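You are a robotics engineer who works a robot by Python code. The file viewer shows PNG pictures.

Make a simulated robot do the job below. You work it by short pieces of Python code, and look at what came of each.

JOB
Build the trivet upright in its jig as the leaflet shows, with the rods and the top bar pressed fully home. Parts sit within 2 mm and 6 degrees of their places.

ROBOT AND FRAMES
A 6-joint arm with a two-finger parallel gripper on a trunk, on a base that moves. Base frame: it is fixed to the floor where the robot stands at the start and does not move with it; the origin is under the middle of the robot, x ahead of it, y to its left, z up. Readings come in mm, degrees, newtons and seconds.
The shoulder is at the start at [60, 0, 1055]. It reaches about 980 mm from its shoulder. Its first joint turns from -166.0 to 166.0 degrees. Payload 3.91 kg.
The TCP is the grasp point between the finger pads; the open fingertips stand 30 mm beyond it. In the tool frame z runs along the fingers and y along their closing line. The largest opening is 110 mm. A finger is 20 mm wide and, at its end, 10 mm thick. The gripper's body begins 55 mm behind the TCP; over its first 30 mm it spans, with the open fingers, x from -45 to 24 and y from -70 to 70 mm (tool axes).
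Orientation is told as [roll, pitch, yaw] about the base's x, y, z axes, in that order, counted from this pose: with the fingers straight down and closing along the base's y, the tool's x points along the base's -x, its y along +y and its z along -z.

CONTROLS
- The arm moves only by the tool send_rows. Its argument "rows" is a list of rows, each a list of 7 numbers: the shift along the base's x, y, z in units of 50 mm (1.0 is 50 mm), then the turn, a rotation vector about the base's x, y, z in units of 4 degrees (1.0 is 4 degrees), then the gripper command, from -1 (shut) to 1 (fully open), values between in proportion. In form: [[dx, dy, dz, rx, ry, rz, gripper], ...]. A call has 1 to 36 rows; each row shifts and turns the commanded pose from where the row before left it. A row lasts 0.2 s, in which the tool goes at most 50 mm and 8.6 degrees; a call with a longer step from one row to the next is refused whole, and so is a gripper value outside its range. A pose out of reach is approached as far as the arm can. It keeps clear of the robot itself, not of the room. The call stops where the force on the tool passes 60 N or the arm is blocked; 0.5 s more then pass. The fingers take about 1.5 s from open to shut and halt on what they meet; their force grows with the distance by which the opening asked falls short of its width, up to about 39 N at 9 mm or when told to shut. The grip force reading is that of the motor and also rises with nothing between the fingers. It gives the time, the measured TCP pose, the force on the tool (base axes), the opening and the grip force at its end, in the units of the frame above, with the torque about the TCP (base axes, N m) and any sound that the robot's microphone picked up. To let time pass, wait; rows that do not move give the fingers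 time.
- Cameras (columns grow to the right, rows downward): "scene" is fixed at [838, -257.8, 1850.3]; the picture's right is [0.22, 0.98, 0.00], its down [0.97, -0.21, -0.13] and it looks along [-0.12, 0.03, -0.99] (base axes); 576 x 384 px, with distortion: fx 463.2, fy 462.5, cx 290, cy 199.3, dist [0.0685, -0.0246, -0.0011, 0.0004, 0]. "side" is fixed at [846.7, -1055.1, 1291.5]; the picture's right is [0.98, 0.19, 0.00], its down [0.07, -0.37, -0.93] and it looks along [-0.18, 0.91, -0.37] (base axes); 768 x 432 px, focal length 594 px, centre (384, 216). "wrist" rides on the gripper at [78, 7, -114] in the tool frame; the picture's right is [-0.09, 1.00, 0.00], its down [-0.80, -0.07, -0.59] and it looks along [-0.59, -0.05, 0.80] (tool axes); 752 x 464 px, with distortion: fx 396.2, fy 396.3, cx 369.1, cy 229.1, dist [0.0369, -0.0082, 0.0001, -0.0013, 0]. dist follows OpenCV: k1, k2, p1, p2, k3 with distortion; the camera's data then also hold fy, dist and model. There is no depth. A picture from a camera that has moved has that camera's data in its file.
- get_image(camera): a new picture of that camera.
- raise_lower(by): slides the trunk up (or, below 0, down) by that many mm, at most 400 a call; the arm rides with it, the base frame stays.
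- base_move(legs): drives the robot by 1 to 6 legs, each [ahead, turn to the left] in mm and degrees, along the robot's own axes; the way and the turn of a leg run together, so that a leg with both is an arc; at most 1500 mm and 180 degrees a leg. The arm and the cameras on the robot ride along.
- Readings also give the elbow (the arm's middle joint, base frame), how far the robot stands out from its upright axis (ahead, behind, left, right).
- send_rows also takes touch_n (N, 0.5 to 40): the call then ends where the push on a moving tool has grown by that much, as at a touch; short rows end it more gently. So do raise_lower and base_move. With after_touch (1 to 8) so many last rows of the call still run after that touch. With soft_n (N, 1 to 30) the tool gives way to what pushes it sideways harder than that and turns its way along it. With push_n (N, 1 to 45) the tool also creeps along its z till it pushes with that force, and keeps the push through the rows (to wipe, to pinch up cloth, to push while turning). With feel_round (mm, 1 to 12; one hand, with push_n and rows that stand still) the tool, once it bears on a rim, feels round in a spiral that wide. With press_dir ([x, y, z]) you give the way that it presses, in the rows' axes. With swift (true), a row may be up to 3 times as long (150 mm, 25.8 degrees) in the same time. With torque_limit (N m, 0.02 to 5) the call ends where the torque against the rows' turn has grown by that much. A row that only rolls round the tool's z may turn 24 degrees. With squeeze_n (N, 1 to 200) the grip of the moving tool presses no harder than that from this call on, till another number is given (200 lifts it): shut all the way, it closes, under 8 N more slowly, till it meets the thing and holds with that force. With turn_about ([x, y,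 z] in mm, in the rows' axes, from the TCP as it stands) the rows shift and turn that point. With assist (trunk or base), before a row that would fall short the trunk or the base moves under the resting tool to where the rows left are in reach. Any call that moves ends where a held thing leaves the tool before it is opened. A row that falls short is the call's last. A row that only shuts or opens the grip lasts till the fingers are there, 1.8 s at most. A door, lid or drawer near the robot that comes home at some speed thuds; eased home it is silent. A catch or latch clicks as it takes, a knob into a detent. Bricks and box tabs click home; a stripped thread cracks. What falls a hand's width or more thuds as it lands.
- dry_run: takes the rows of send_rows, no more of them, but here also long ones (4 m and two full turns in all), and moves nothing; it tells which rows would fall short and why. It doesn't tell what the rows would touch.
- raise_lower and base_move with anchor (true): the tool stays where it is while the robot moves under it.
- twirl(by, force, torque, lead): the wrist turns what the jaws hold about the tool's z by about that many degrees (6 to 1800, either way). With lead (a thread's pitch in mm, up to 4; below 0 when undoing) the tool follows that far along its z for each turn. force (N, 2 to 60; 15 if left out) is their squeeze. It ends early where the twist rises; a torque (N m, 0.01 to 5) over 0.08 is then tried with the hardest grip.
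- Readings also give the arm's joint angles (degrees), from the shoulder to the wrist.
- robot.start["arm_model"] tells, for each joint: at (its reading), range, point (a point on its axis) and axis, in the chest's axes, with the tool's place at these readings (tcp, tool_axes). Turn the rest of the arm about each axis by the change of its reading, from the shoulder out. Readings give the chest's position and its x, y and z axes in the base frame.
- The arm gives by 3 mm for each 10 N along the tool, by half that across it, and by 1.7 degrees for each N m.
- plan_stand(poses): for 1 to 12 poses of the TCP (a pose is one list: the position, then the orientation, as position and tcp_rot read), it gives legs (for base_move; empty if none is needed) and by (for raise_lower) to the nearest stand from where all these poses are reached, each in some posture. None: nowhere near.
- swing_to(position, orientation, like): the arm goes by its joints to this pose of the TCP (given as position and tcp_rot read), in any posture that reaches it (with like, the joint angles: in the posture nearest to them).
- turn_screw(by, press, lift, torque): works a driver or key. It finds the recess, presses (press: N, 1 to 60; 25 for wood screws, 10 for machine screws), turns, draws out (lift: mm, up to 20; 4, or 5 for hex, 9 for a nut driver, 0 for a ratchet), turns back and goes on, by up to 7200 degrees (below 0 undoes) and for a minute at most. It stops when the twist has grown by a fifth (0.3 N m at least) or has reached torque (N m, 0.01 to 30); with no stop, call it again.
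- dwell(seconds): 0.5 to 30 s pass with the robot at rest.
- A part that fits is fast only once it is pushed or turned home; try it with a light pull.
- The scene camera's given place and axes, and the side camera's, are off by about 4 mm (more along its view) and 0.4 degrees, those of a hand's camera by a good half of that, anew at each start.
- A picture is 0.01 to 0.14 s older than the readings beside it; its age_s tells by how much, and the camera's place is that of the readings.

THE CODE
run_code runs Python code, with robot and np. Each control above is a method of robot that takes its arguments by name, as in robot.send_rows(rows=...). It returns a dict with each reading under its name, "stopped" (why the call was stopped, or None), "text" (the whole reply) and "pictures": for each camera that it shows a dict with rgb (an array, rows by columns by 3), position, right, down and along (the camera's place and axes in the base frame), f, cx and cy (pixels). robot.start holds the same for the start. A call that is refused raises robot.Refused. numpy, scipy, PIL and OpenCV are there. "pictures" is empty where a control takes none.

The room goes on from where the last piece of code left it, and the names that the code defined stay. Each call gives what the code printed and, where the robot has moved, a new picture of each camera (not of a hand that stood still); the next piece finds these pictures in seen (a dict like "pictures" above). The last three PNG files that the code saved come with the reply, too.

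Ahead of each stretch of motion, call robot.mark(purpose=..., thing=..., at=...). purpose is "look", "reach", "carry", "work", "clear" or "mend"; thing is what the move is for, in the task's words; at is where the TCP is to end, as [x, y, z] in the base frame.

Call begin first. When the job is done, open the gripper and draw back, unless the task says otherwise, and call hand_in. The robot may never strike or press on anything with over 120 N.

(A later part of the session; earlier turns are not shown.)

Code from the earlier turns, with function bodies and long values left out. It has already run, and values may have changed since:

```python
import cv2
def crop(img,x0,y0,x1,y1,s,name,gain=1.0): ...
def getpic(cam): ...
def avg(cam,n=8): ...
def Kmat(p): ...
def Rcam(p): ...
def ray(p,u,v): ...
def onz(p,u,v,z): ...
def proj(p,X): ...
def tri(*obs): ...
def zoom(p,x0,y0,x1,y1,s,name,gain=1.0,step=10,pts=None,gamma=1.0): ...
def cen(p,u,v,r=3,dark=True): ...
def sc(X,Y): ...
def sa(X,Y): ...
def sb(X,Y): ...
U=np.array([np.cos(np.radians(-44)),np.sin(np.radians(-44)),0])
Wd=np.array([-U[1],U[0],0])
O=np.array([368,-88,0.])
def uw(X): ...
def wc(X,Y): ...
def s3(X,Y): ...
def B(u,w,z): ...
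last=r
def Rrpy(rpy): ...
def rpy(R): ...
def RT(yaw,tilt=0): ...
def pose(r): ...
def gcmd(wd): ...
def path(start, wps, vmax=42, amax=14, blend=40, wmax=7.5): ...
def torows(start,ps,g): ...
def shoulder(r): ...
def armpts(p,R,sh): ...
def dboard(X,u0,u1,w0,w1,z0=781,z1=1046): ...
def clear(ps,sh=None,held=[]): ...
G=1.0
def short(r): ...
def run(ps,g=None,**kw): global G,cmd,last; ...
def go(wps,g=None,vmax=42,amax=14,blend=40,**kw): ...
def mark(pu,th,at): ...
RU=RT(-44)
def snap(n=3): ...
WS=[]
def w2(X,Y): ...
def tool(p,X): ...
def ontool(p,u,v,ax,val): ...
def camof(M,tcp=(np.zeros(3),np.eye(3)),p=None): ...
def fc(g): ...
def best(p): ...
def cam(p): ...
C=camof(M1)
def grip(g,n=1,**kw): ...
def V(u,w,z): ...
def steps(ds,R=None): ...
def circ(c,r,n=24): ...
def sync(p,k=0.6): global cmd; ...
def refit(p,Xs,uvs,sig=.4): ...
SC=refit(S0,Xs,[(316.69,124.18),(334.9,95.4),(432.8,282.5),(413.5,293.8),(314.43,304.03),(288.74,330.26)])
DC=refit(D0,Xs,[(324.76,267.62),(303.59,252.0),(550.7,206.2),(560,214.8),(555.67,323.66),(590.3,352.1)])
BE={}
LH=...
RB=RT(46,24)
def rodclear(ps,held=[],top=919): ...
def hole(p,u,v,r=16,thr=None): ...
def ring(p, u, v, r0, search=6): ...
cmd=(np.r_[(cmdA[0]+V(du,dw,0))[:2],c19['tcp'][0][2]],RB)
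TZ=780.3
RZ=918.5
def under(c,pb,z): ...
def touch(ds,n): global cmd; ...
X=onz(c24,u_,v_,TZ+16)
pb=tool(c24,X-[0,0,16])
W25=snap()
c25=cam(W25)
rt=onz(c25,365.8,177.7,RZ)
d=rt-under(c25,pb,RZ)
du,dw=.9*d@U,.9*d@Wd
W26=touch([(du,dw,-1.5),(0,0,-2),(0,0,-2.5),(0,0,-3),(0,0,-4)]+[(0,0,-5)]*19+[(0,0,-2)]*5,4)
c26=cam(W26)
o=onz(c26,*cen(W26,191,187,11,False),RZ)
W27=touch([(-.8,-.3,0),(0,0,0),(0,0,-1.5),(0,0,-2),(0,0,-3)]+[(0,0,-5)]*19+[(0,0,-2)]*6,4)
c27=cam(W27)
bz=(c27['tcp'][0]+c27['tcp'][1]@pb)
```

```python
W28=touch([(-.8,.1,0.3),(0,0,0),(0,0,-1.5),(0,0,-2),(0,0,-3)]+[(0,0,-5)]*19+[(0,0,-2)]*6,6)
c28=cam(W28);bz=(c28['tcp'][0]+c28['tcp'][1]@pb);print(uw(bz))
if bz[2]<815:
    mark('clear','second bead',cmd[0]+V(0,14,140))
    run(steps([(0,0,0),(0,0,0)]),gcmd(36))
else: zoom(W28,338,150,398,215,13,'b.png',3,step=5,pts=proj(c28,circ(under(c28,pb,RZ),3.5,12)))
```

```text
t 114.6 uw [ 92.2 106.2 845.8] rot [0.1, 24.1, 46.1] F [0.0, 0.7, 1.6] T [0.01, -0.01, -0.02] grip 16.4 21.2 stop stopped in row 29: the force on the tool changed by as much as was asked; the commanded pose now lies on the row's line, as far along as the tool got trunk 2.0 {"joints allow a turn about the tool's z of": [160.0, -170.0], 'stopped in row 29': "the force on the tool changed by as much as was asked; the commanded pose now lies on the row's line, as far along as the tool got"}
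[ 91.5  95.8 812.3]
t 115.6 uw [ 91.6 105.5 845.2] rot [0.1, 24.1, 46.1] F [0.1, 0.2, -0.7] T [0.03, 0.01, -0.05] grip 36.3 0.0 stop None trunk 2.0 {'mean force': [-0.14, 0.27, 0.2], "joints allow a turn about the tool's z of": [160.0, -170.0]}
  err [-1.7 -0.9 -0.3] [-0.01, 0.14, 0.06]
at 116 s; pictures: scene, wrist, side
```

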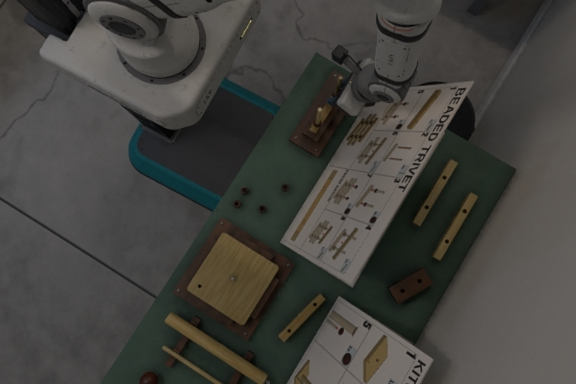

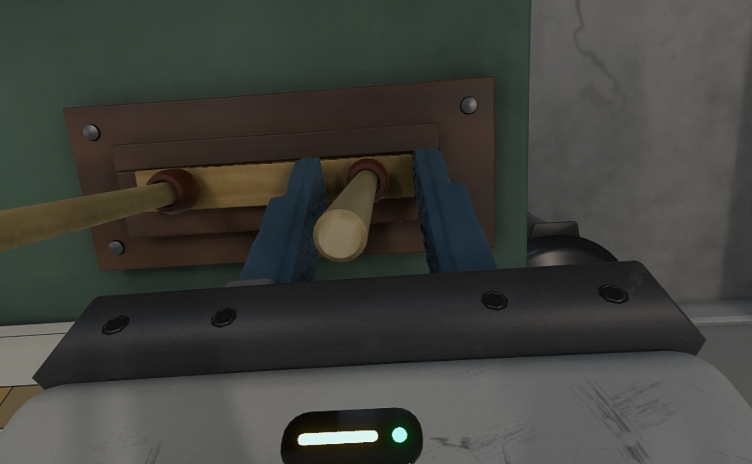

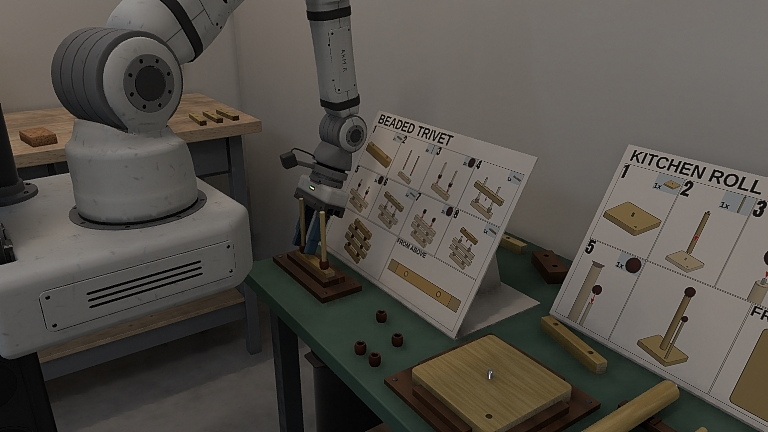

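```python
print('leaf TL',uw(tri((SC,*sc(821,123)),(DC,379.5,110.5))[0]),'TR',uw(tri((SC,*sc(458,742)),(DC,537.5,157))[0]))
for a,b in [((763,363),(651,553)),((824,463),(710,657))]:
    print(uw(onz(SC,*sc(*a),800)),uw(onz(SC,*sc(*b),800)))
L1c=(LH['L1h1']+LH['L1h2'])/2+V(-.3,-.7,0)
tg=np.r_[(L1c+V(14,0,0))[:2],TZ+9+30]
clear([(tg,RU)])
wps=[(cmd[0]+V(0,14,140),RB),(B(125,200,1135),RT(10,12)),(B(178,420,1135),RU),(tg+V(0,14,110),RU),(tg+V(0,3,45),RU)]
ps=path(cmd,wps,blend=50);clear(ps);print(len(ps));rodclear(ps[4:])
dr=robot.dry_run(rows=torows(cmd,ps,G))['text'];print(dr)
```

```text
leaf TL [  28.1  314.9 1041.8] TR [ 448.9  315.2 1044.3]
[ 83.1 403.1 800. ] [252.5 403.5 800. ]
[126.4 478.9 800. ] [296.9 478.2 800. ]
reach 638 638 {('leaf1', 'fore'): (16, 0), ('leaf1', 'wrist'): (41, 0)}
reach 444 645 {('leaf1', 'wrist'): (41, 24), ('leaf1', 'body'): (27, 20), ('leaf1', 'fing'): (56, 11), ('wall', 'body'): (56, 17), ('leaf1', 'fore'): (42, 24)}
25
rods (65, 'fing', 0)
every row is in reach
at 116 s; pictures: scene, wrist, side
```

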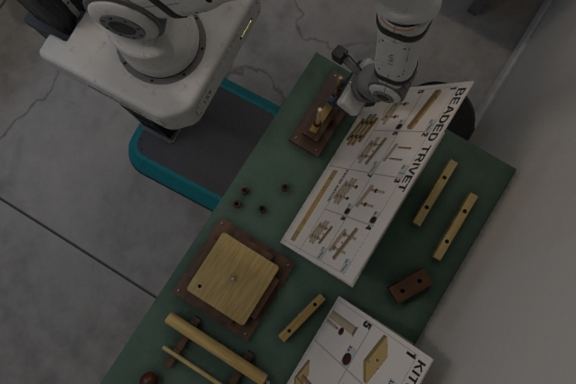

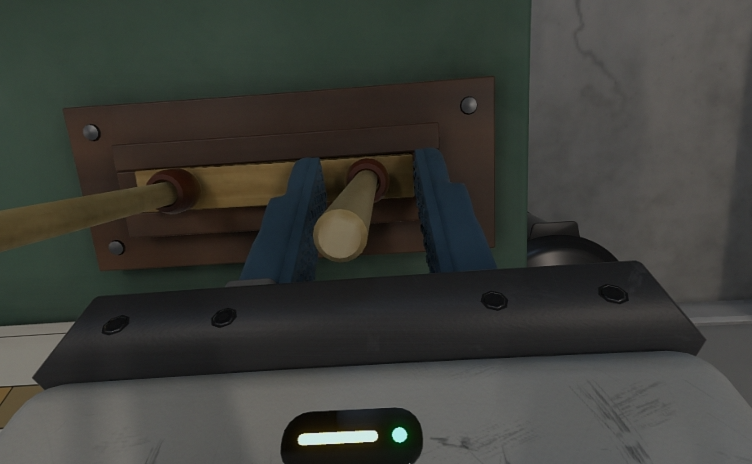

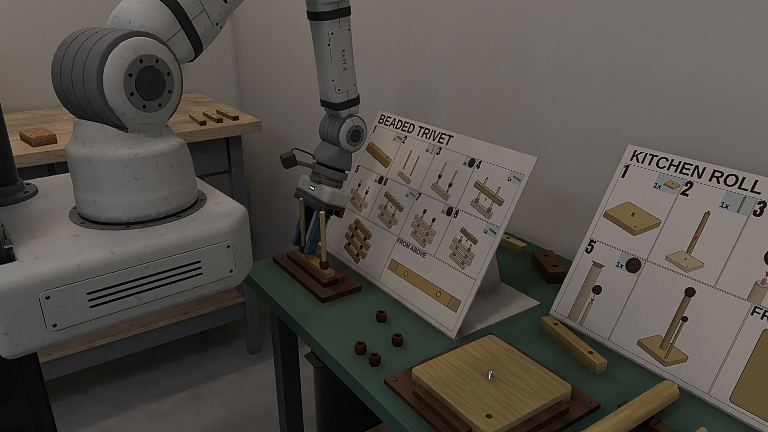

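```python
mark('reach','first long bar',tg)
run(ps,gcmd(38))
W29=snap();c29=cam(W29);D29=avg('side',3)
zoom(W29,250,0,600,290,3.5,'a.png',3,step=20,pts=proj(c29,list(LH.values())))
zoom(D29,400,40,560,200,6,'b.png',1.6,step=20)
print(last['text'])
```

```text
t 121.2 uw [179.4 406.3 863.9] rot [-0.2, 0.4, -44.1] F [-0.1, 1.2, -0.8] T [0.03, 0.0, 0.01] grip 36.3 0.0 stop None trunk 2.0 {"joints allow a turn about the tool's z of": [70.0, -260.0]}
  err [-1.8  0.9 -0.4] [0.13, 0.43, -0.1]
t: 121.2
position: [779.3, 79.7, 863.9]
tcp_rot: [-0.2, 0.4, -44.1]
contact_force: [-0.1, 1.2, -0.8]
torque: [0.03, 0.0, 0.01]
grip_width: 36.3
grip_force: 0.0
joint angles: [-2.7, 61.4, 0.0, 81.6, 0.5, 37.3, 95.8]
elbow: [626.2, -122.2, 1341.0]
joints allow a turn about the tool's z of: [70.0, -260.0]
trunk travel left (down, up): [-608.0, 2.0]
robot x, y, heading: [358.4, -457.4, 49.2]
stands out: [739.0, 260.0, 263.0, 263.0]
chest position: [360.1, -458.5, 1183.7]
chest axes: [[0.6509, 0.7591, -0.0001], [-0.7591, 0.6509, 0.0], [0.0001, 0.0001, 1.0]]
at 121 s; pictures: scene, wrist, side, a.png, b.png
```

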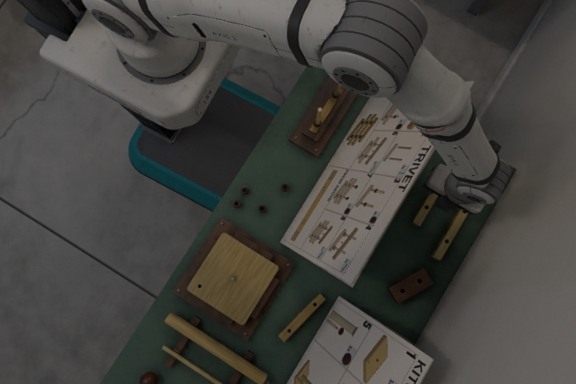

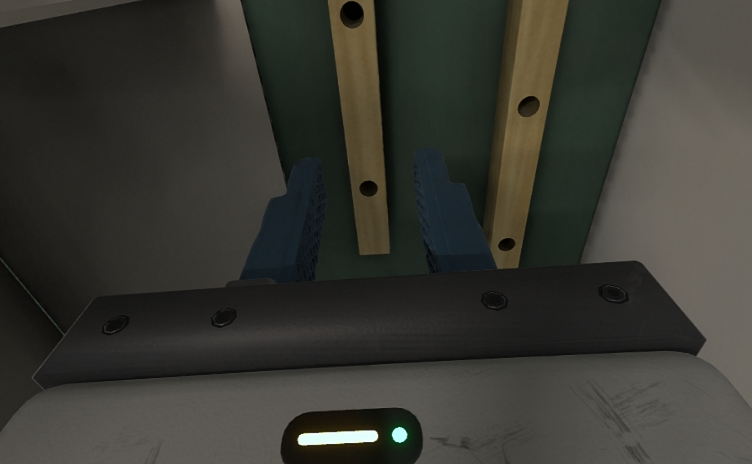

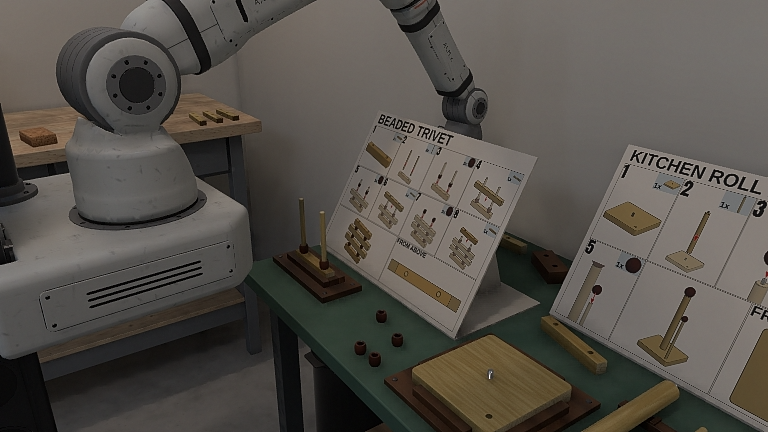

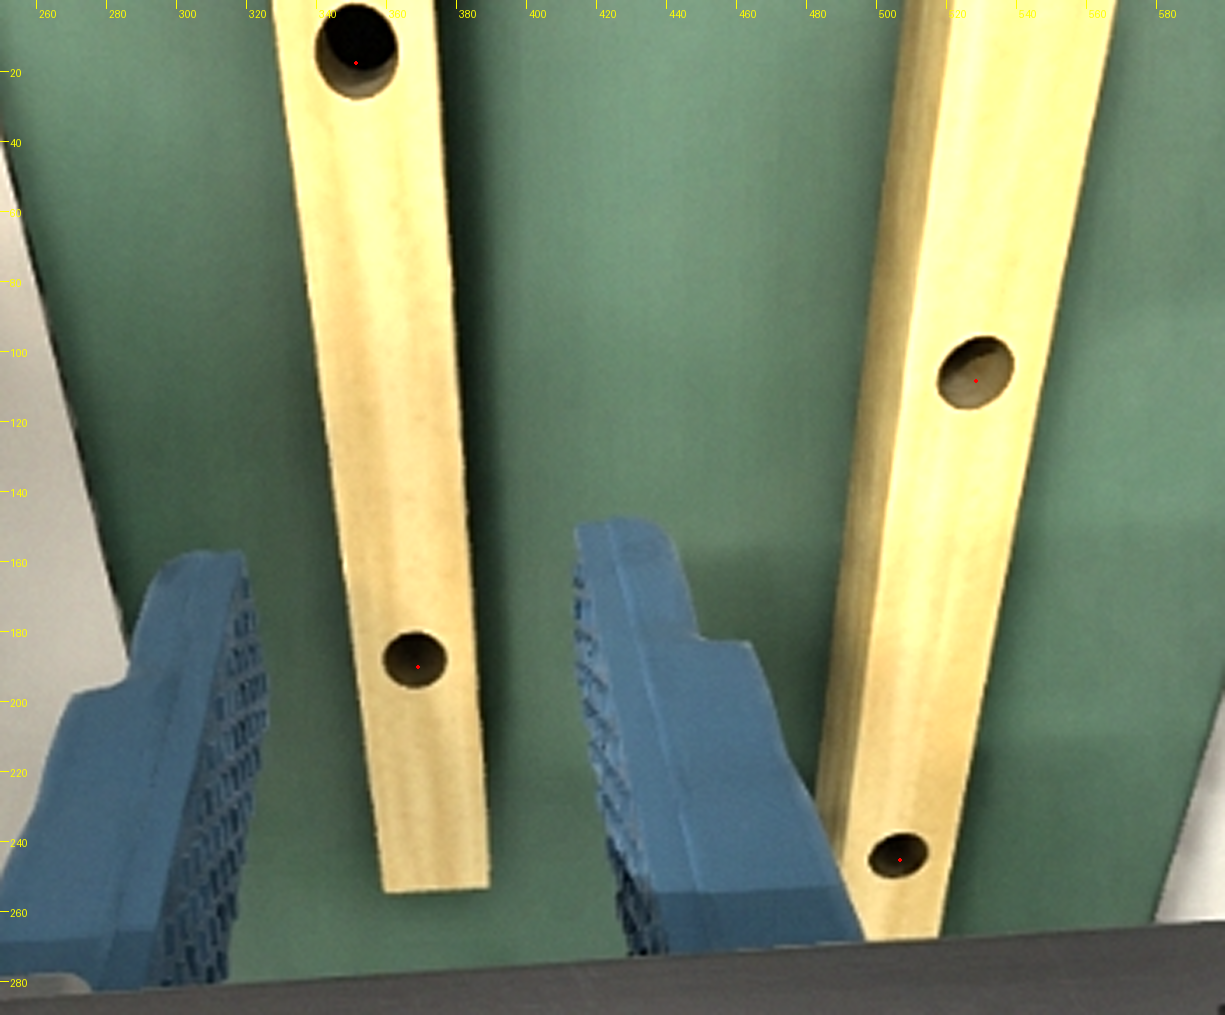

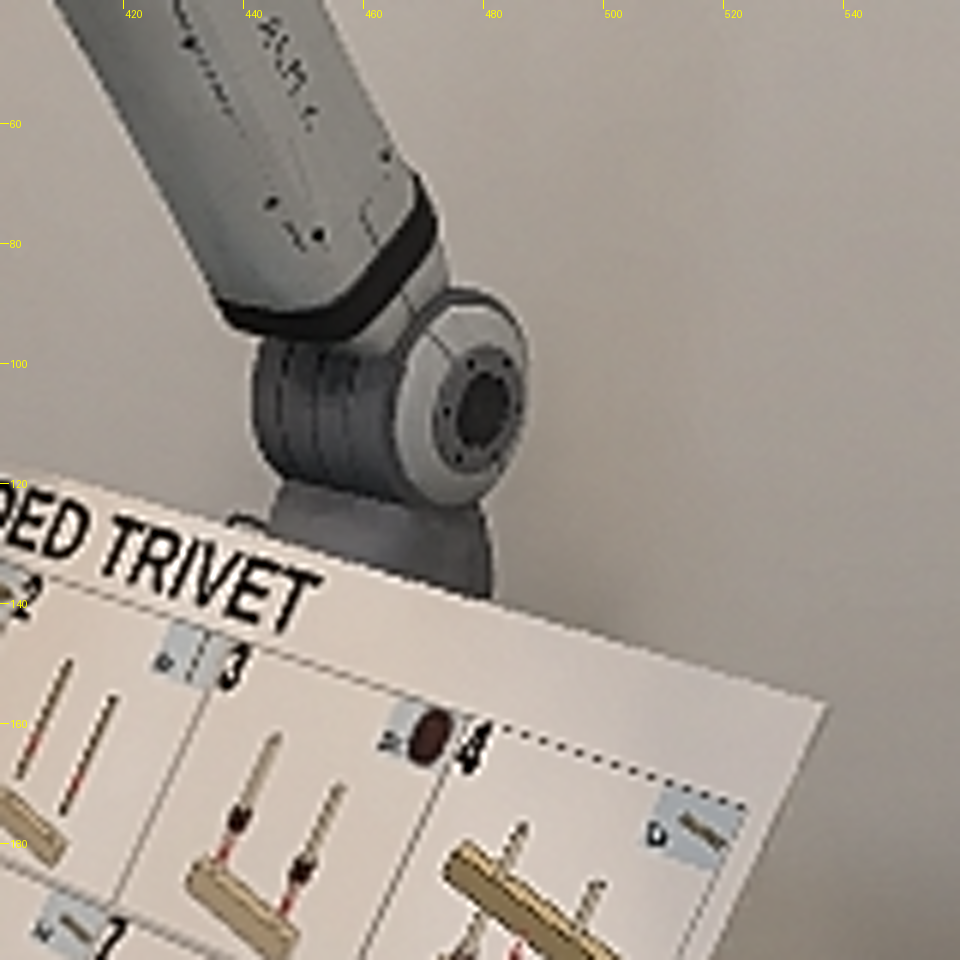

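```python
def holec(c,u,v,z,r=4.85,ax=None):
    # centre of a bore's mouth on the plane z, by radial contrast
    img=c['f32'].mean(2).astype(np.float32)
    def f(X):
        o=[]
        for rr in (r-.45,r+.45):
            q=proj(c,circ(X,rr,48)).astype(np.float32);ok=q[:,1]>0.5
            o.append(np.log(cv2.remap(img,q[None,:,0],q[None,:,1],cv2.INTER_LINEAR,borderMode=cv2.BORDER_REPLICATE)[0]+60))
        return ((o[1]-o[0])).mean()
    X=onz(c,u,v,z)
    for st,n in ((.5,4),(.1,4)):
        s,i,j=max((f(X+V(i*st,j*st,0)),i,j) for i in range(-n,n+1) for j in range(-n,n+1));X=X+V(i*st,j*st,0)
    return X
BZ=800.
a=holec(c29,351.5,14,BZ);b=holec(c29,368.2,188,BZ);print(uw(a),uw(b),np.linalg.norm(b-a))
a2=holec(c29,528.4,106,BZ);b2=holec(c29,506.3,244,BZ);print(uw(a2),uw(b2),np.linalg.norm(b2-a2))
def yawof(a,b): return float(np.degrees(np.arctan2(*(b-a)[1::-1])))
print(yawof(a,b),yawof(a2,b2))
R=RT(yawof(a,b))
tg=np.r_[((a+b)/2+V(12.5,0,0))[:2],TZ+9+30];d=tg-c29['tcp'][0];print(uw(O+d))
ps=path(cmd,[(cmd[0]+d,R)],vmax=8,amax=3)
run(ps,touch_n=5)
assert not last['stopped']
grip(-1,squeeze_n=200)
W30=snap();c30=cam(W30)
a=holec(c30,*proj(c30,a),BZ);b=holec(c30,*proj(c30,b),BZ);HA,HB=tool(c30,a),tool(c30,b);print(HA,HB,rpy(c30['tcp'][1]))
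zoom(W30,280,0,470,290,4,'a.png',3,step=20,pts=np.r_[proj(c30,circ(a,4.85)),proj(c30,circ(b,4.85))])
```

```text
[126.4 403.5 800. ] [205.9 402.8 800. ] 79.56804198494922
[169.9 478.8 800. ] [249.4 478.1 800. ] 79.48559132309958
-44.53565575612777 -44.498302742354305
[ -1.1  -2.7 -44.7]
t 123.5 uw [180.6 400.9 819.7] rot [-0.1, -0.2, -44.6] F [-0.8, -0.1, 0.2] T [0.03, 0.01, 0.01] grip 36.3 0.2 stop None trunk 2.0 {"joints allow a turn about the tool's z of": [70.0, -270.0]}
  err [ 0.6 -1.9  0.1] [-0.21, -0.07, -0.06]
t 124.3 uw [180.6 401.  819.4] rot [-0.1, -0.2, -44.6] F [1.3, 0.6, -0.3] T [0.0, -0.02, 0.0] grip 16.8 38.8 stop None trunk 2.0 {'mean force': [-0.17, -0.22, 0.01], "joints allow a turn about the tool's z of": [70.0, -270.0]}
  err [ 0.6 -1.8 -0.2] [-0.21, -0.07, -0.06]
[53.9  0.2 19.4] [-25.5  -0.3  19.7] [ -0.1  -0.2 -44.6]
at 124 s; pictures: scene, wrist, side, a.png
```

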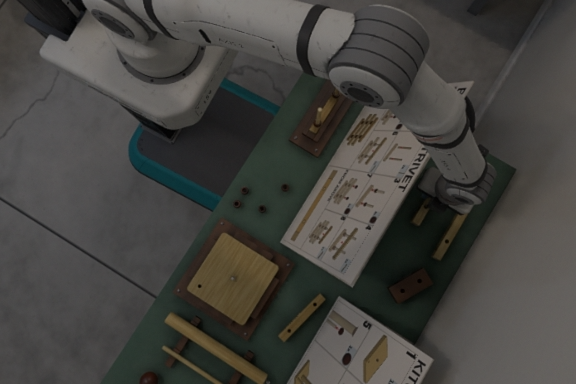

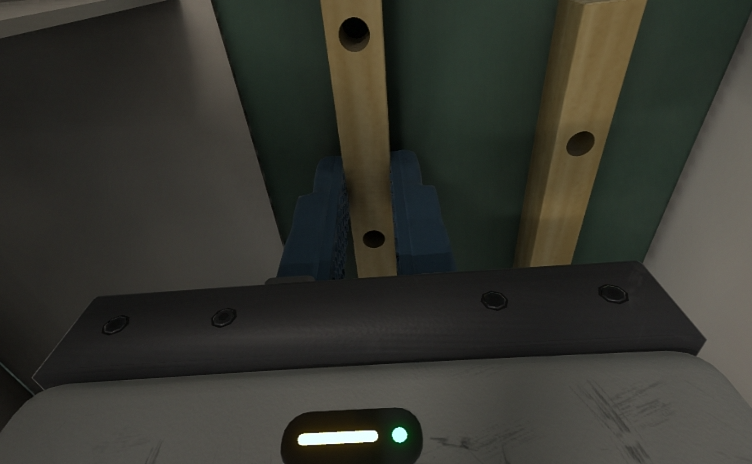

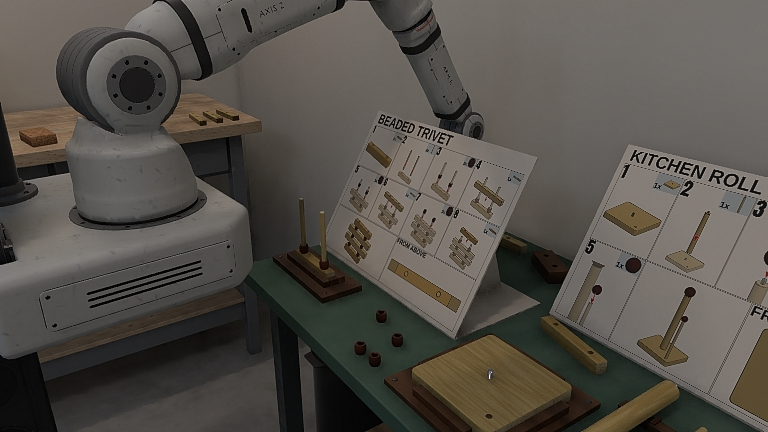

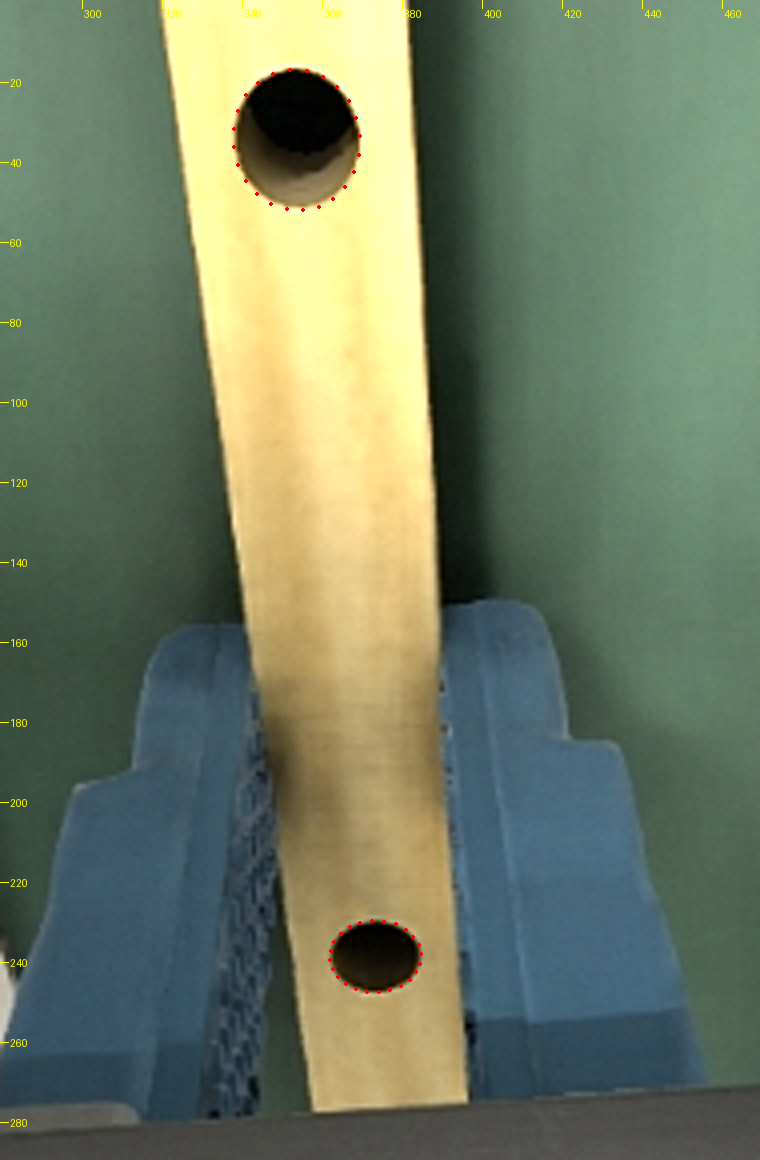

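```python
HA=ontool(C,*proj(C,HA),2,20.4);HB=ontool(C,*proj(C,HB),2,20.6);print(HA,HB)
RP=[B(92.9,95.4,RZ),B(173.0,94.7,RZ)]
RJ=RT(-44.1)
mid=(HA+HB)/2;mid[2]=39.1
tg=(RP[0]+RP[1])/2+[0,0,7]-RJ@mid
mark('carry','first long bar',tg-[0,0,99])
def slowend(ps,tg,R,hs=(6,3,1,0)): return ps+[(tg+[0,0,h],R) for h in hs]
wps=[(cmd[0]+V(0,12,90),cmd[1]),(B(176,418,1135),RJ),(B(155,215,1135),RJ),(tg+[0,0,60],RJ),(tg+[0,0,11],RJ)]
ps=slowend(path(cmd,wps,blend=50,amax=10),tg,RJ);clear(ps,held=[[x,y,40] for x in(-71,99) for y in(-9,9)])
run(ps)
W31=snap();c31=cam(W31);D31=avg('side',4)
def barview(c,D,HA,HB):
    A=under(c,HA,RZ);Bq=under(c,HB,RZ);print('holes over',uw(A),uw(Bq),'bottom z',c['tcp'][0][2]-mid[2],rpy(c['tcp'][1]).round(2).tolist())
    zoom(c,325,0,385,60,14,'a.png',2,step=5,pts=np.r_[proj(c,circ(A,4.1,16)),proj(C,circ(HA,4.85,8))])
    zoom(D,280,170,350,230,12,'b.png',2,step=5,pts=proj(DC,[A,Bq,c['tcp'][0]+c['tcp'][1]@HA,c['tcp'][0]+c['tcp'][1]@HB]))
barview(c31,D31,HA,HB)
```

```text
[53.7  0.1 20.4] [-26.3  -0.3  20.6]
reach 323 642 {('leaf1', 'fore'): (23, 0), ('leaf1', 'wrist'): (41, 0), ('leaf1', 'body'): (24, 4), ('wall', 'body'): (58, 7), ('leaf1', 'fing'): (56, 10), ('leaf1', 'held'): (46, 11)}
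t 129.9 uw [146.   93.4 964.4] rot [-0.1, 0.1, -44.1] F [0.5, 0.2, 0.8] T [0.0, 0.01, 0.05] grip 16.8 39.2 stop None trunk 2.0 {"joints allow a turn about the tool's z of": [60.0, -280.0]}
  err [-0.7 -1.7 -0.2] [-0.0, 0.14, 0.0]
holes over [ 92.6  94.1 918.5] [172.6  93.5 918.5] bottom z 925.7045685527459 [-0.08, 0.09, -44.09]
at 130 s; pictures: scene, wrist, side, a.png, b.png
```

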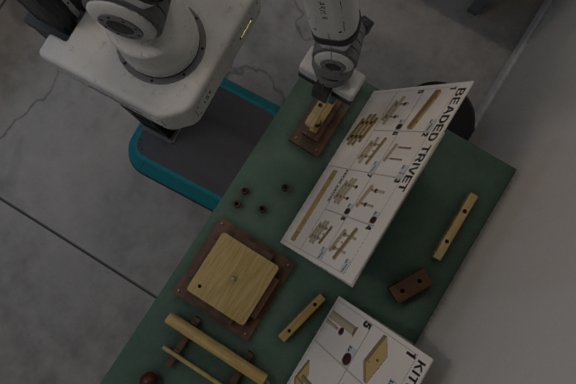

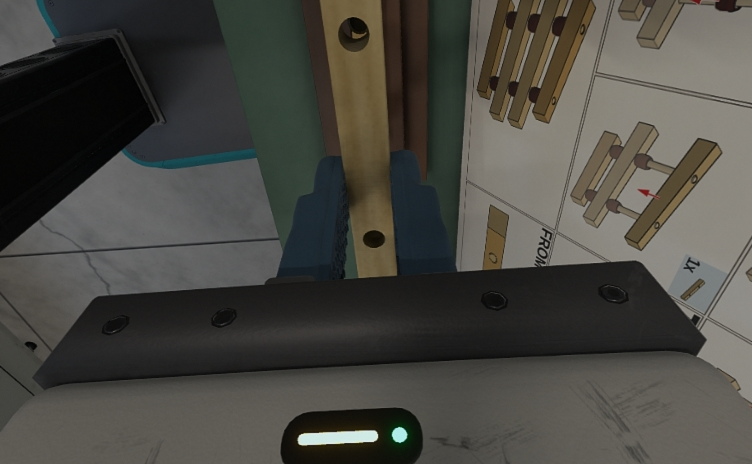

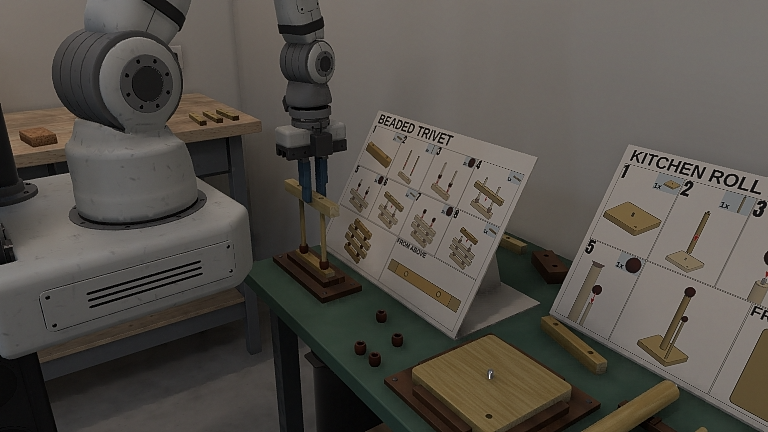

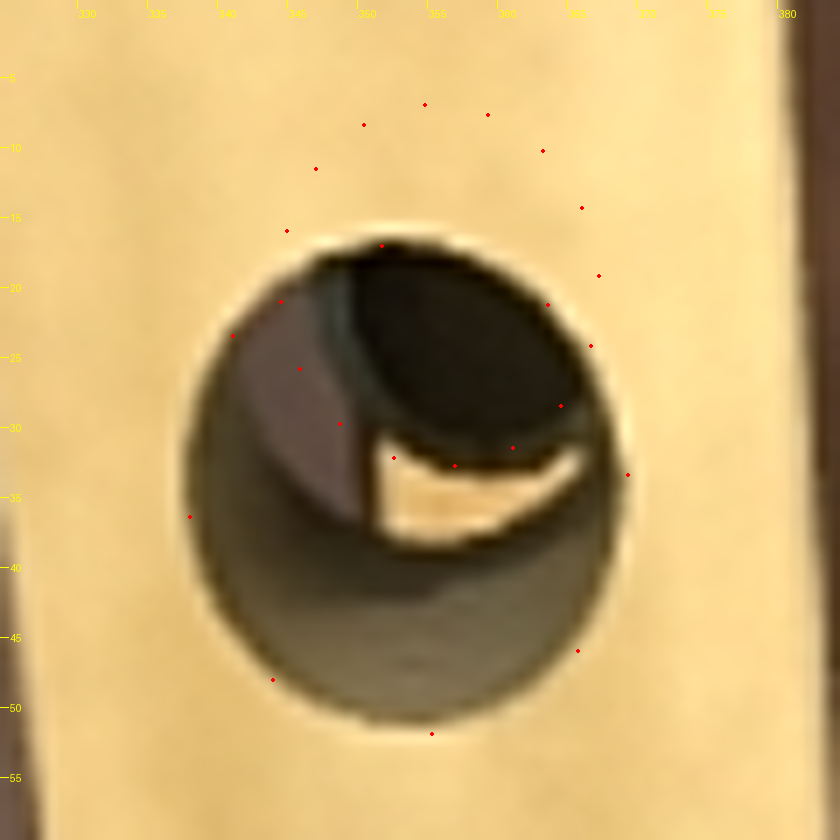

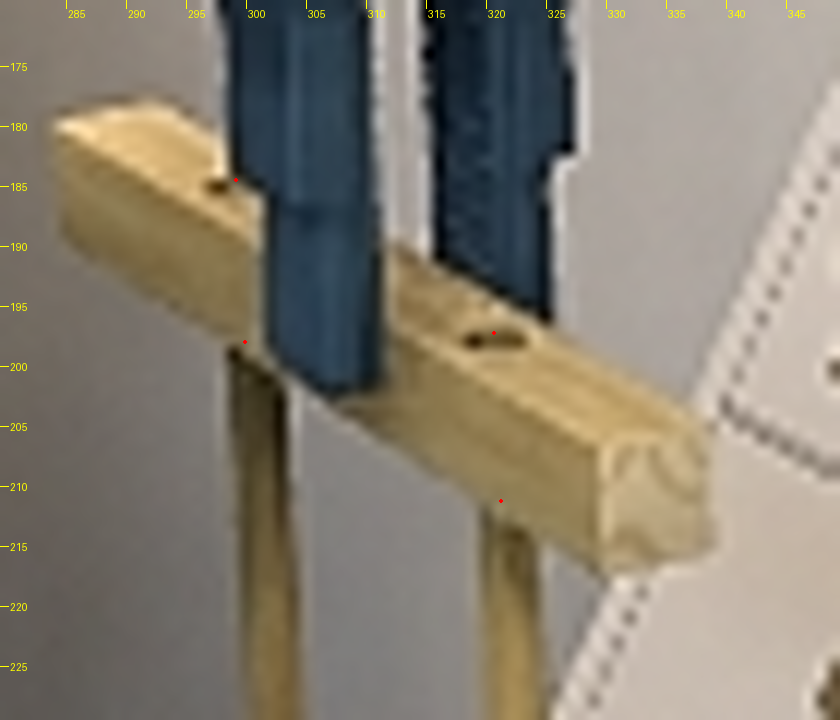

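```python
W32=touch([(.2,.8,-2),(0,0,-1.5),(0,0,0)],4);c32=cam(W32);D32=avg('side',4)
barview(c32,D32,HA,HB)
```

```text
t 130.7 uw [146.3  95.3 960.5] rot [0.0, 0.1, -44.1] F [-0.2, 1.3, -0.4] T [0.04, 0.01, -0.02] grip 16.8 38.6 stop None trunk 2.0 {"joints allow a turn about the tool's z of": [60.0, -280.0]}
  err [-0.6 -0.7 -0.6] [0.07, 0.07, -0.0]
holes over [ 92.5  94.8 918.5] [172.5  94.1 918.5] bottom z 921.5439321444284 [-0.07, 0.13, -44.12]
at 131 s; pictures: scene, wrist, side, a.png, b.png
```

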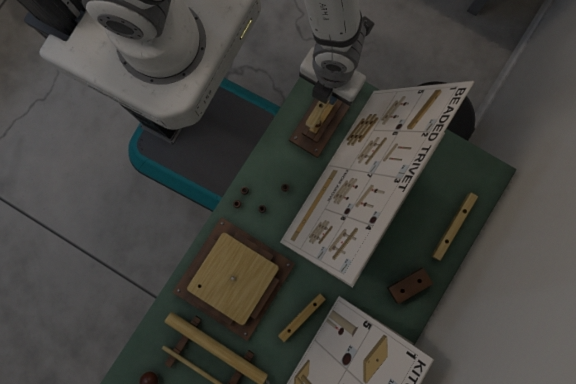

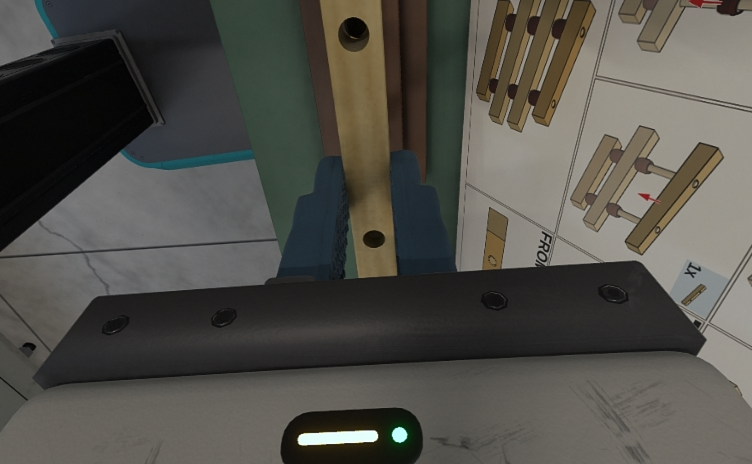

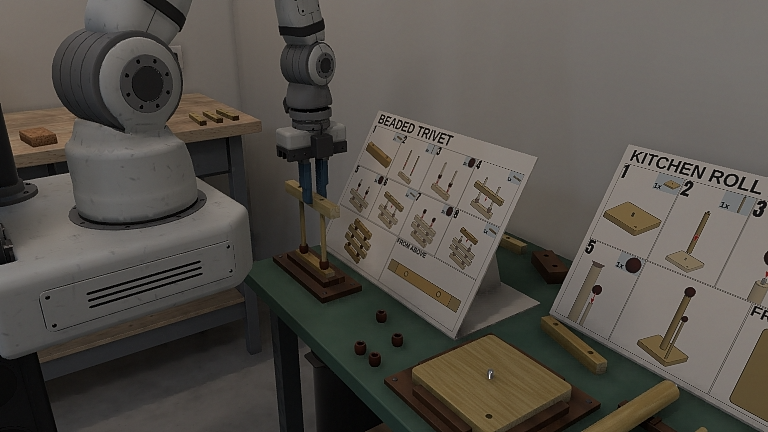

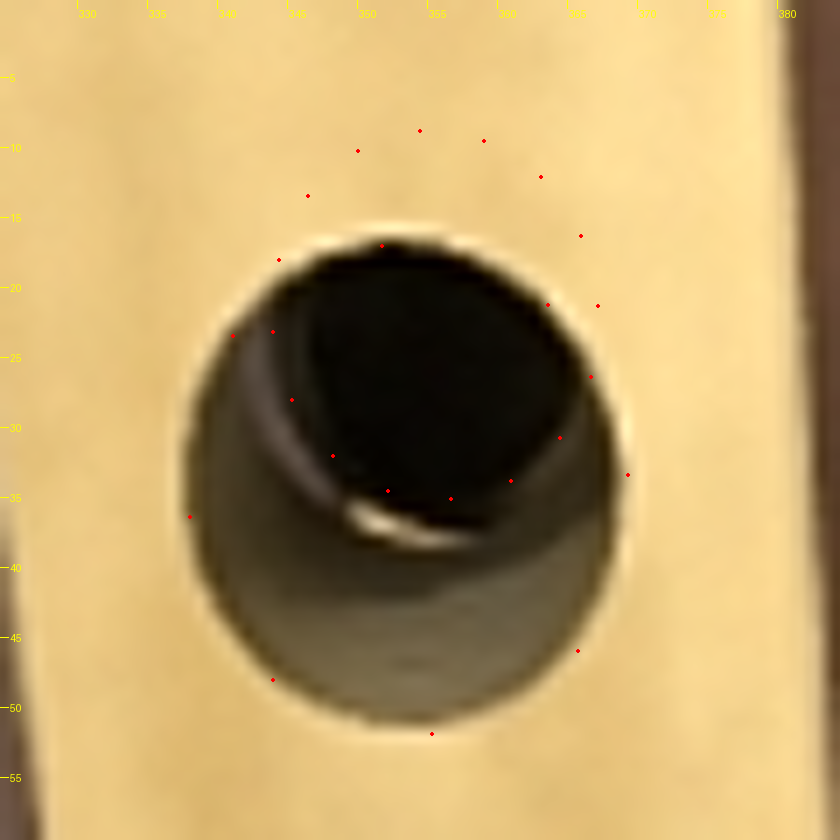

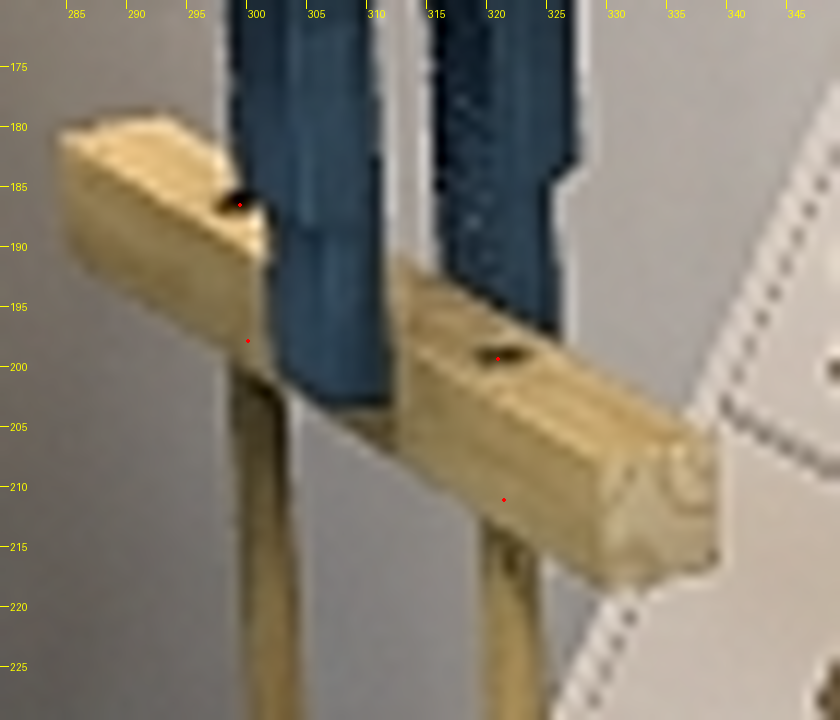

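```python
W33=touch([(.35,.1,-1),(0,0,-1.5),(0,0,-1.5),(0,0,-2),(0,0,-3)]+[(0,0,-5)]*16+[(0,0,-2)]*6,5);c33=cam(W33)
bz=c33['tcp'][0][2]-mid[2];print(bz)
D33=avg('side',4)
if bz>900: barview(c33,D33,HA,HB)
else: zoom(D33,275,180,355,290,9,'b.png',2)
```

```text
t 136.4 uw [146.1  94.8 868.1] rot [0.0, 0.2, -44.0] F [0.0, 0.0, 1.9] T [-0.04, -0.08, -0.01] grip 16.8 38.1 stop stopped in row 26: the force on the tool changed by as much as was asked; the commanded pose now lies on the row's line, as far along as the tool got trunk 2.0 {"joints allow a turn about the tool's z of": [70.0, -290.0], 'stopped in row 26': "the force on the tool changed by as much as was asked; the commanded pose now lies on the row's line, as far along as the tool got"}
828.7656562193372
at 136 s; pictures: scene, wrist, side, b.png
```

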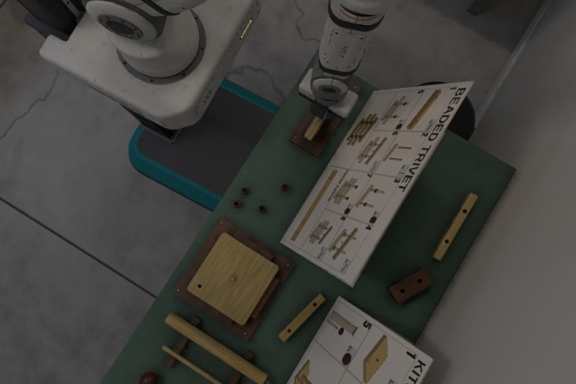

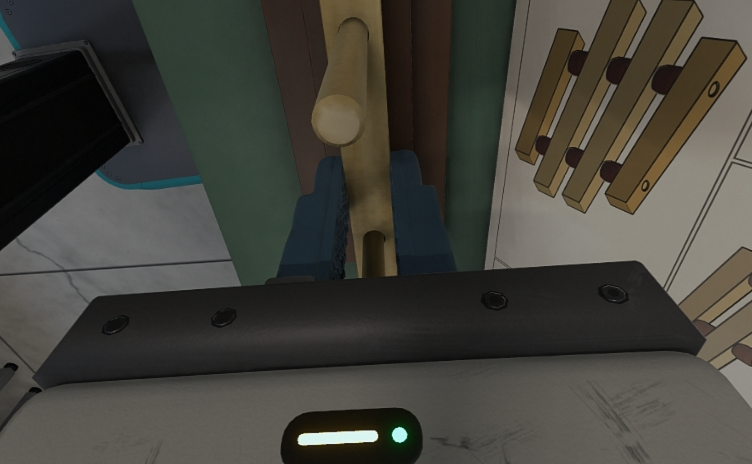

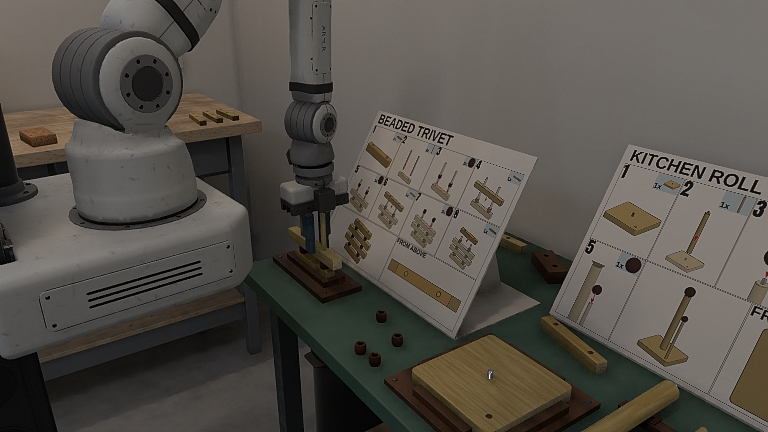

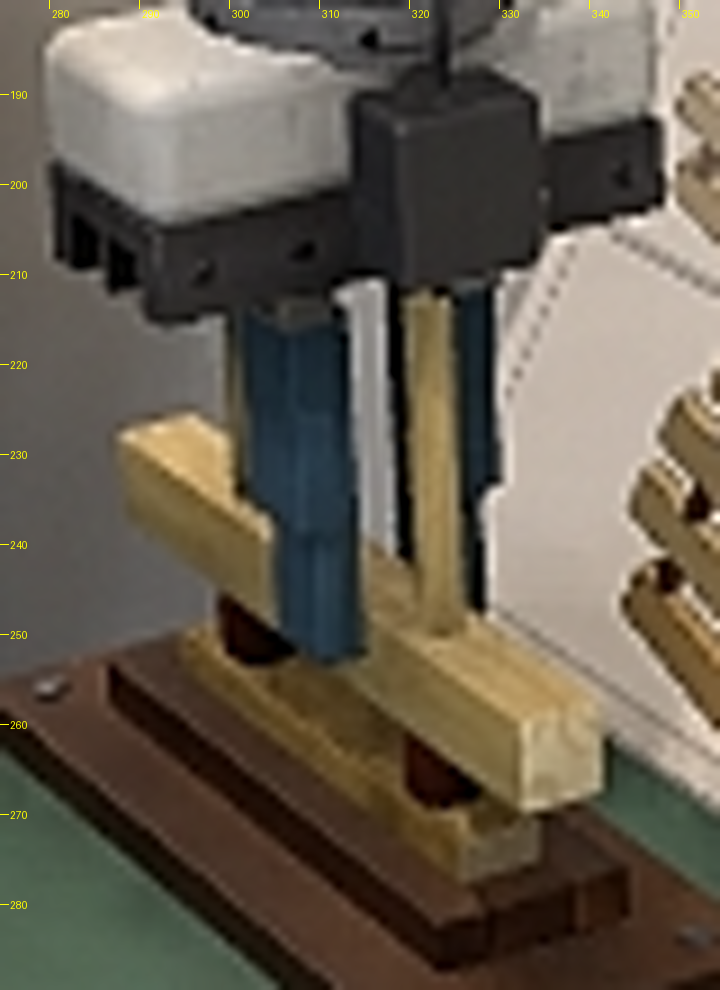

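```python
BH=18.;TZ=780.3
PB=np.array([-2.5,0,25.])
def release(what,wd=36):
    mark('clear',what,np.r_[cmd[0][:2],975])
    run(steps([(0,0,0),(0,0,0)]),gcmd(wd))
def tobead(n,what,R,via):
    global X,Wb,cb
    tg=np.r_[BE[n][:2],TZ+9]-R@PB
    mark('reach',what,tg)
    wps=via+[(tg+[0,0,85],R),(tg+[0,0,30],R)]
    ps=path(cmd,wps,blend=30);clear(ps);rodclear([q for q in ps if np.linalg.norm((q[0]-cmd[0])[:2])>22])
    dr=robot.dry_run(rows=torows(cmd,ps,G))['text'];assert dr.startswith('every'),dr
    run(ps,gcmd(32))
    Wb=snap();cb=cam(Wb)
    u_,v_,s_=ring(cb,*proj(cb,BE[n]),TZ+17,12);X=onz(cb,u_,v_,TZ+17);print(u_,v_,s_,uw(X))
    zoom(Wb,290,110,450,240,5,'a.png',2,pts=proj(cb,circ(X,5.3)))
    return s_
release('first long bar')
s=tobead('b2','third bead',RB,[(np.r_[cmd[0][:2],985],cmd[1]),(B(250,105,975),RT(10,14))])
```

```text
t 137.4 uw [146.7  93.6 867. ] rot [-0.1, 0.1, -44.0] F [0.3, 0.7, 0.5] T [-0.01, 0.01, -0.01] grip 35.9 0.1 stop None trunk 2.0 {'mean force': [-0.3, 0.4, 0.37], "joints allow a turn about the tool's z of": [70.0, -290.0]}
  err [-0.6 -2.5 -0.9] [-0.0, 0.14, 0.1]
reach 323 446 {('leaf1', 'fing'): (60, 19), ('leaf1', 'body'): (34, 19), ('leaf1', 'wrist'): (41, 19), ('leaf1', 'fore'): (57, 19)}
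rods (36, 'fing', 3)
t 142.1 uw [333.6 111.6 844. ] rot [0.2, 24.5, 46.2] F [0.3, 0.5, -0.3] T [0.0, 0.03, -0.01] grip 31.6 0.1 stop None trunk 2.0 {"joints allow a turn about the tool's z of": [170.0, -170.0]}
  err [-1.1 -2.2  0.8] [-0.23, 0.48, 0.12]
372.66008164308664 184.87463047063443 13.715540885925293 [333.4 105.4 797.3]
at 142 s; pictures: scene, wrist, side, a.png
```

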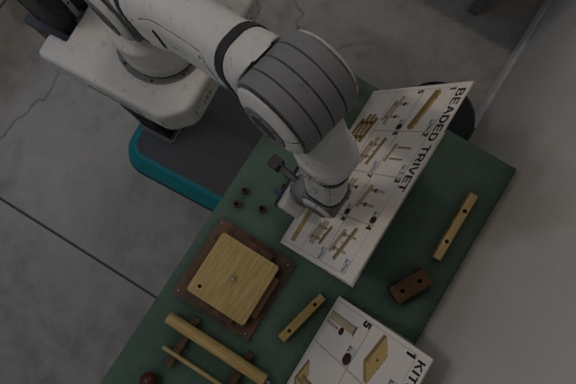

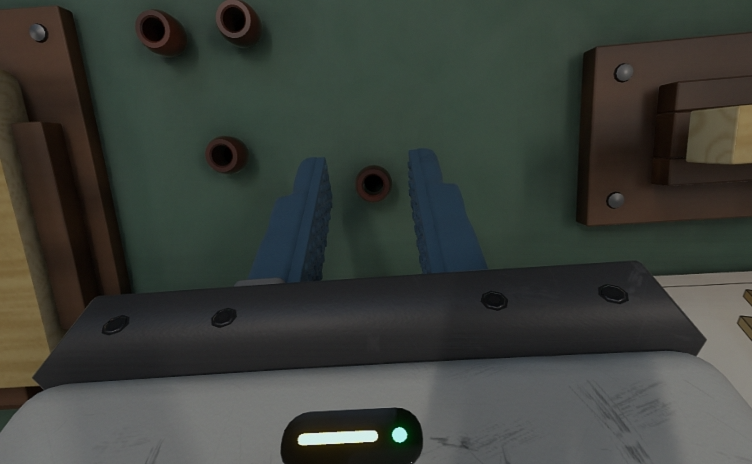

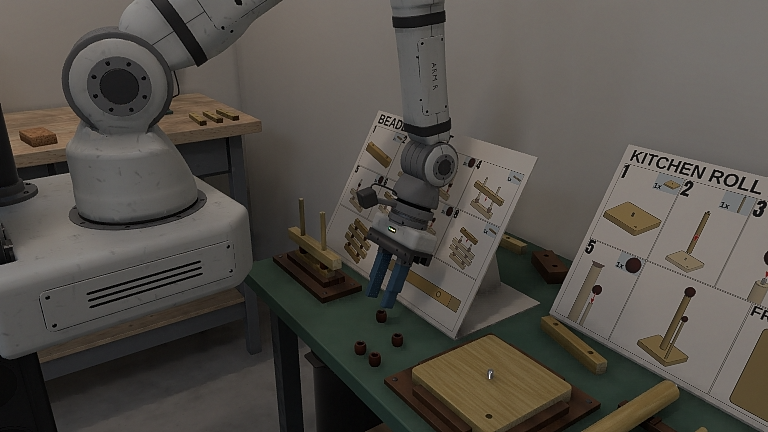

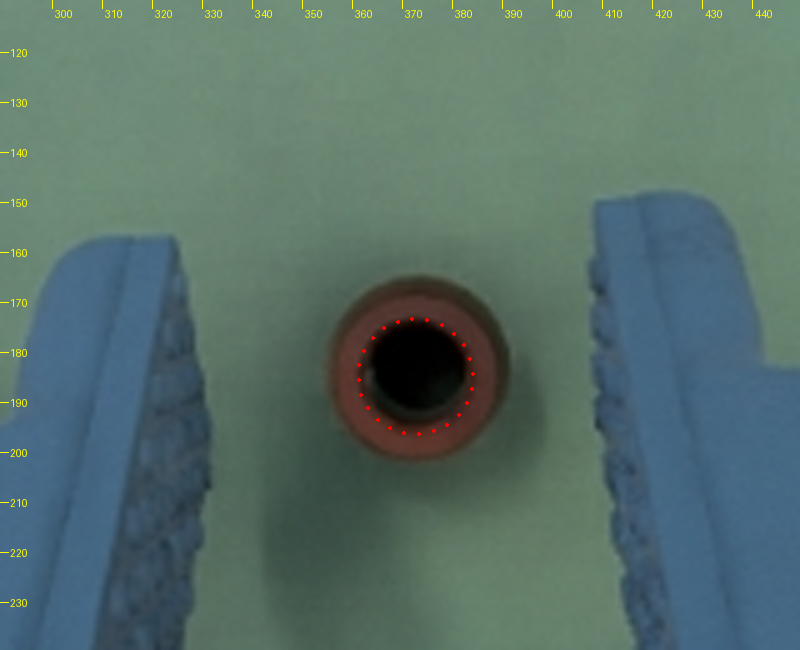

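```python
def pickbead(what,k,zrest,via=None):
    global pb,Wh,ch,X
    R=cmd[1]
    tg=np.r_[X[:2],TZ+9]-R@PB;d=tg-cb['tcp'][0]
    du,dw,dz=.7*d@U,.7*d@Wd,d[2]
    touch([(du/5,dw/5,(dz+4)/5)]*5+[(0,0,-2.5),(0,0,-1.5)],3)
    if last['stopped']:
        assert last['position'][2]<815
        run(steps([(0,0,1),(0,0,0)]),[G,-1],squeeze_n=22)
    else: grip(-1,squeeze_n=22)
    Wg=snap();c=cam(Wg)
    u_,v_,s_=ring(c,*proj(c,X),TZ+17,7.5);X=onz(c,u_,v_,TZ+17);pb=tool(c,X-[0,0,18]);print(u_,v_,'bead bottom in tool',pb)
    assert 14<last['grip_width']<20 and pb[2]<36.5
    sync(Wg,.4)
    tg=RP[k]+[0,0,6]-R@pb
    mark('carry',what,np.r_[tg[:2],zrest]-[0,0,(R@pb)[2]])
    wps=(via or [(cmd[0]+[0,0,60],R)])+[(np.r_[(RP[1]-R@pb+V(85,0,0))[:2],tg[2]+26],R),(tg+[0,0,26],R),(tg+[0,0,9],R)]
    ps=slowend(path(cmd,wps,blend=35,amax=10),tg,R,(5,2.5,1,0));clear(ps);rodclear(ps[:-5],[pb])
    dr=robot.dry_run(rows=torows(cmd,ps,G))['text'];assert dr.startswith('every'),dr
    run(ps)
    Wh=snap();ch=cam(Wh);boreview(ch)
def boreview(c):
    A=under(c,pb,RZ);q=proj(c,A);print('bead bottom',uw(c['tcp'][0]+c['tcp'][1]@pb),'pred px',q)
    zoom(c,q[0]-28,q[1]-28,q[0]+28,q[1]+32,14,'b.png',2.8,step=5,pts=proj(c,circ(A-[0,0,1],4.25,16)))
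pickbead('third bead',0,846.5)
```

```text
t 143.8 uw [334.7 114.6 813.1] rot [0.1, 24.5, 46.1] F [-0.8, -0.1, -0.9] T [-0.02, 0.02, -0.01] grip 31.6 0.1 stop None trunk 2.0 {"joints allow a turn about the tool's z of": [170.0, -170.0]}
  err [ 0.5 -0.4  0.6] [-0.3, 0.41, 0.06]
t 145.2 uw [335.  114.7 812.7] rot [0.4, 24.2, 46.2] F [-0.1, 1.0, 1.0] T [0.02, -0.04, -0.02] grip 16.9 23.3 stop None trunk 2.0 {'mean force': [-0.15, 0.29, 0.31], "joints allow a turn about the tool's z of": [170.0, -170.0]}
  err [ 0.7 -0.4  0.2] [0.11, 0.4, 0.04]
368.35340543628877 186.99714085390596 bead bottom in tool [-5.9 -0.1 33.8]
reach 399 454 {('leaf1', 'fore'): (45, 0), ('leaf1', 'wrist'): (29, 0), ('leaf1', 'body'): (23, 0), ('leaf1', 'fing'): (52, 0)}
rods (17, 'held', 12)
t 149.3 uw [ 91.8 102.8 957.6] rot [0.2, 24.3, 46.2] F [0.0, 0.2, 0.0] T [-0.03, 0.02, -0.01] grip 16.8 22.9 stop None trunk 2.0 {"joints allow a turn about the tool's z of": [160.0, -180.0]}
  err [-1.  -1.  -0.2] [-0.09, 0.34, 0.12]
bead bottom [ 92.6  94.3 924.2] pred px [370.1 181.1]
at 149 s; pictures: scene, wrist, side, b.png
```

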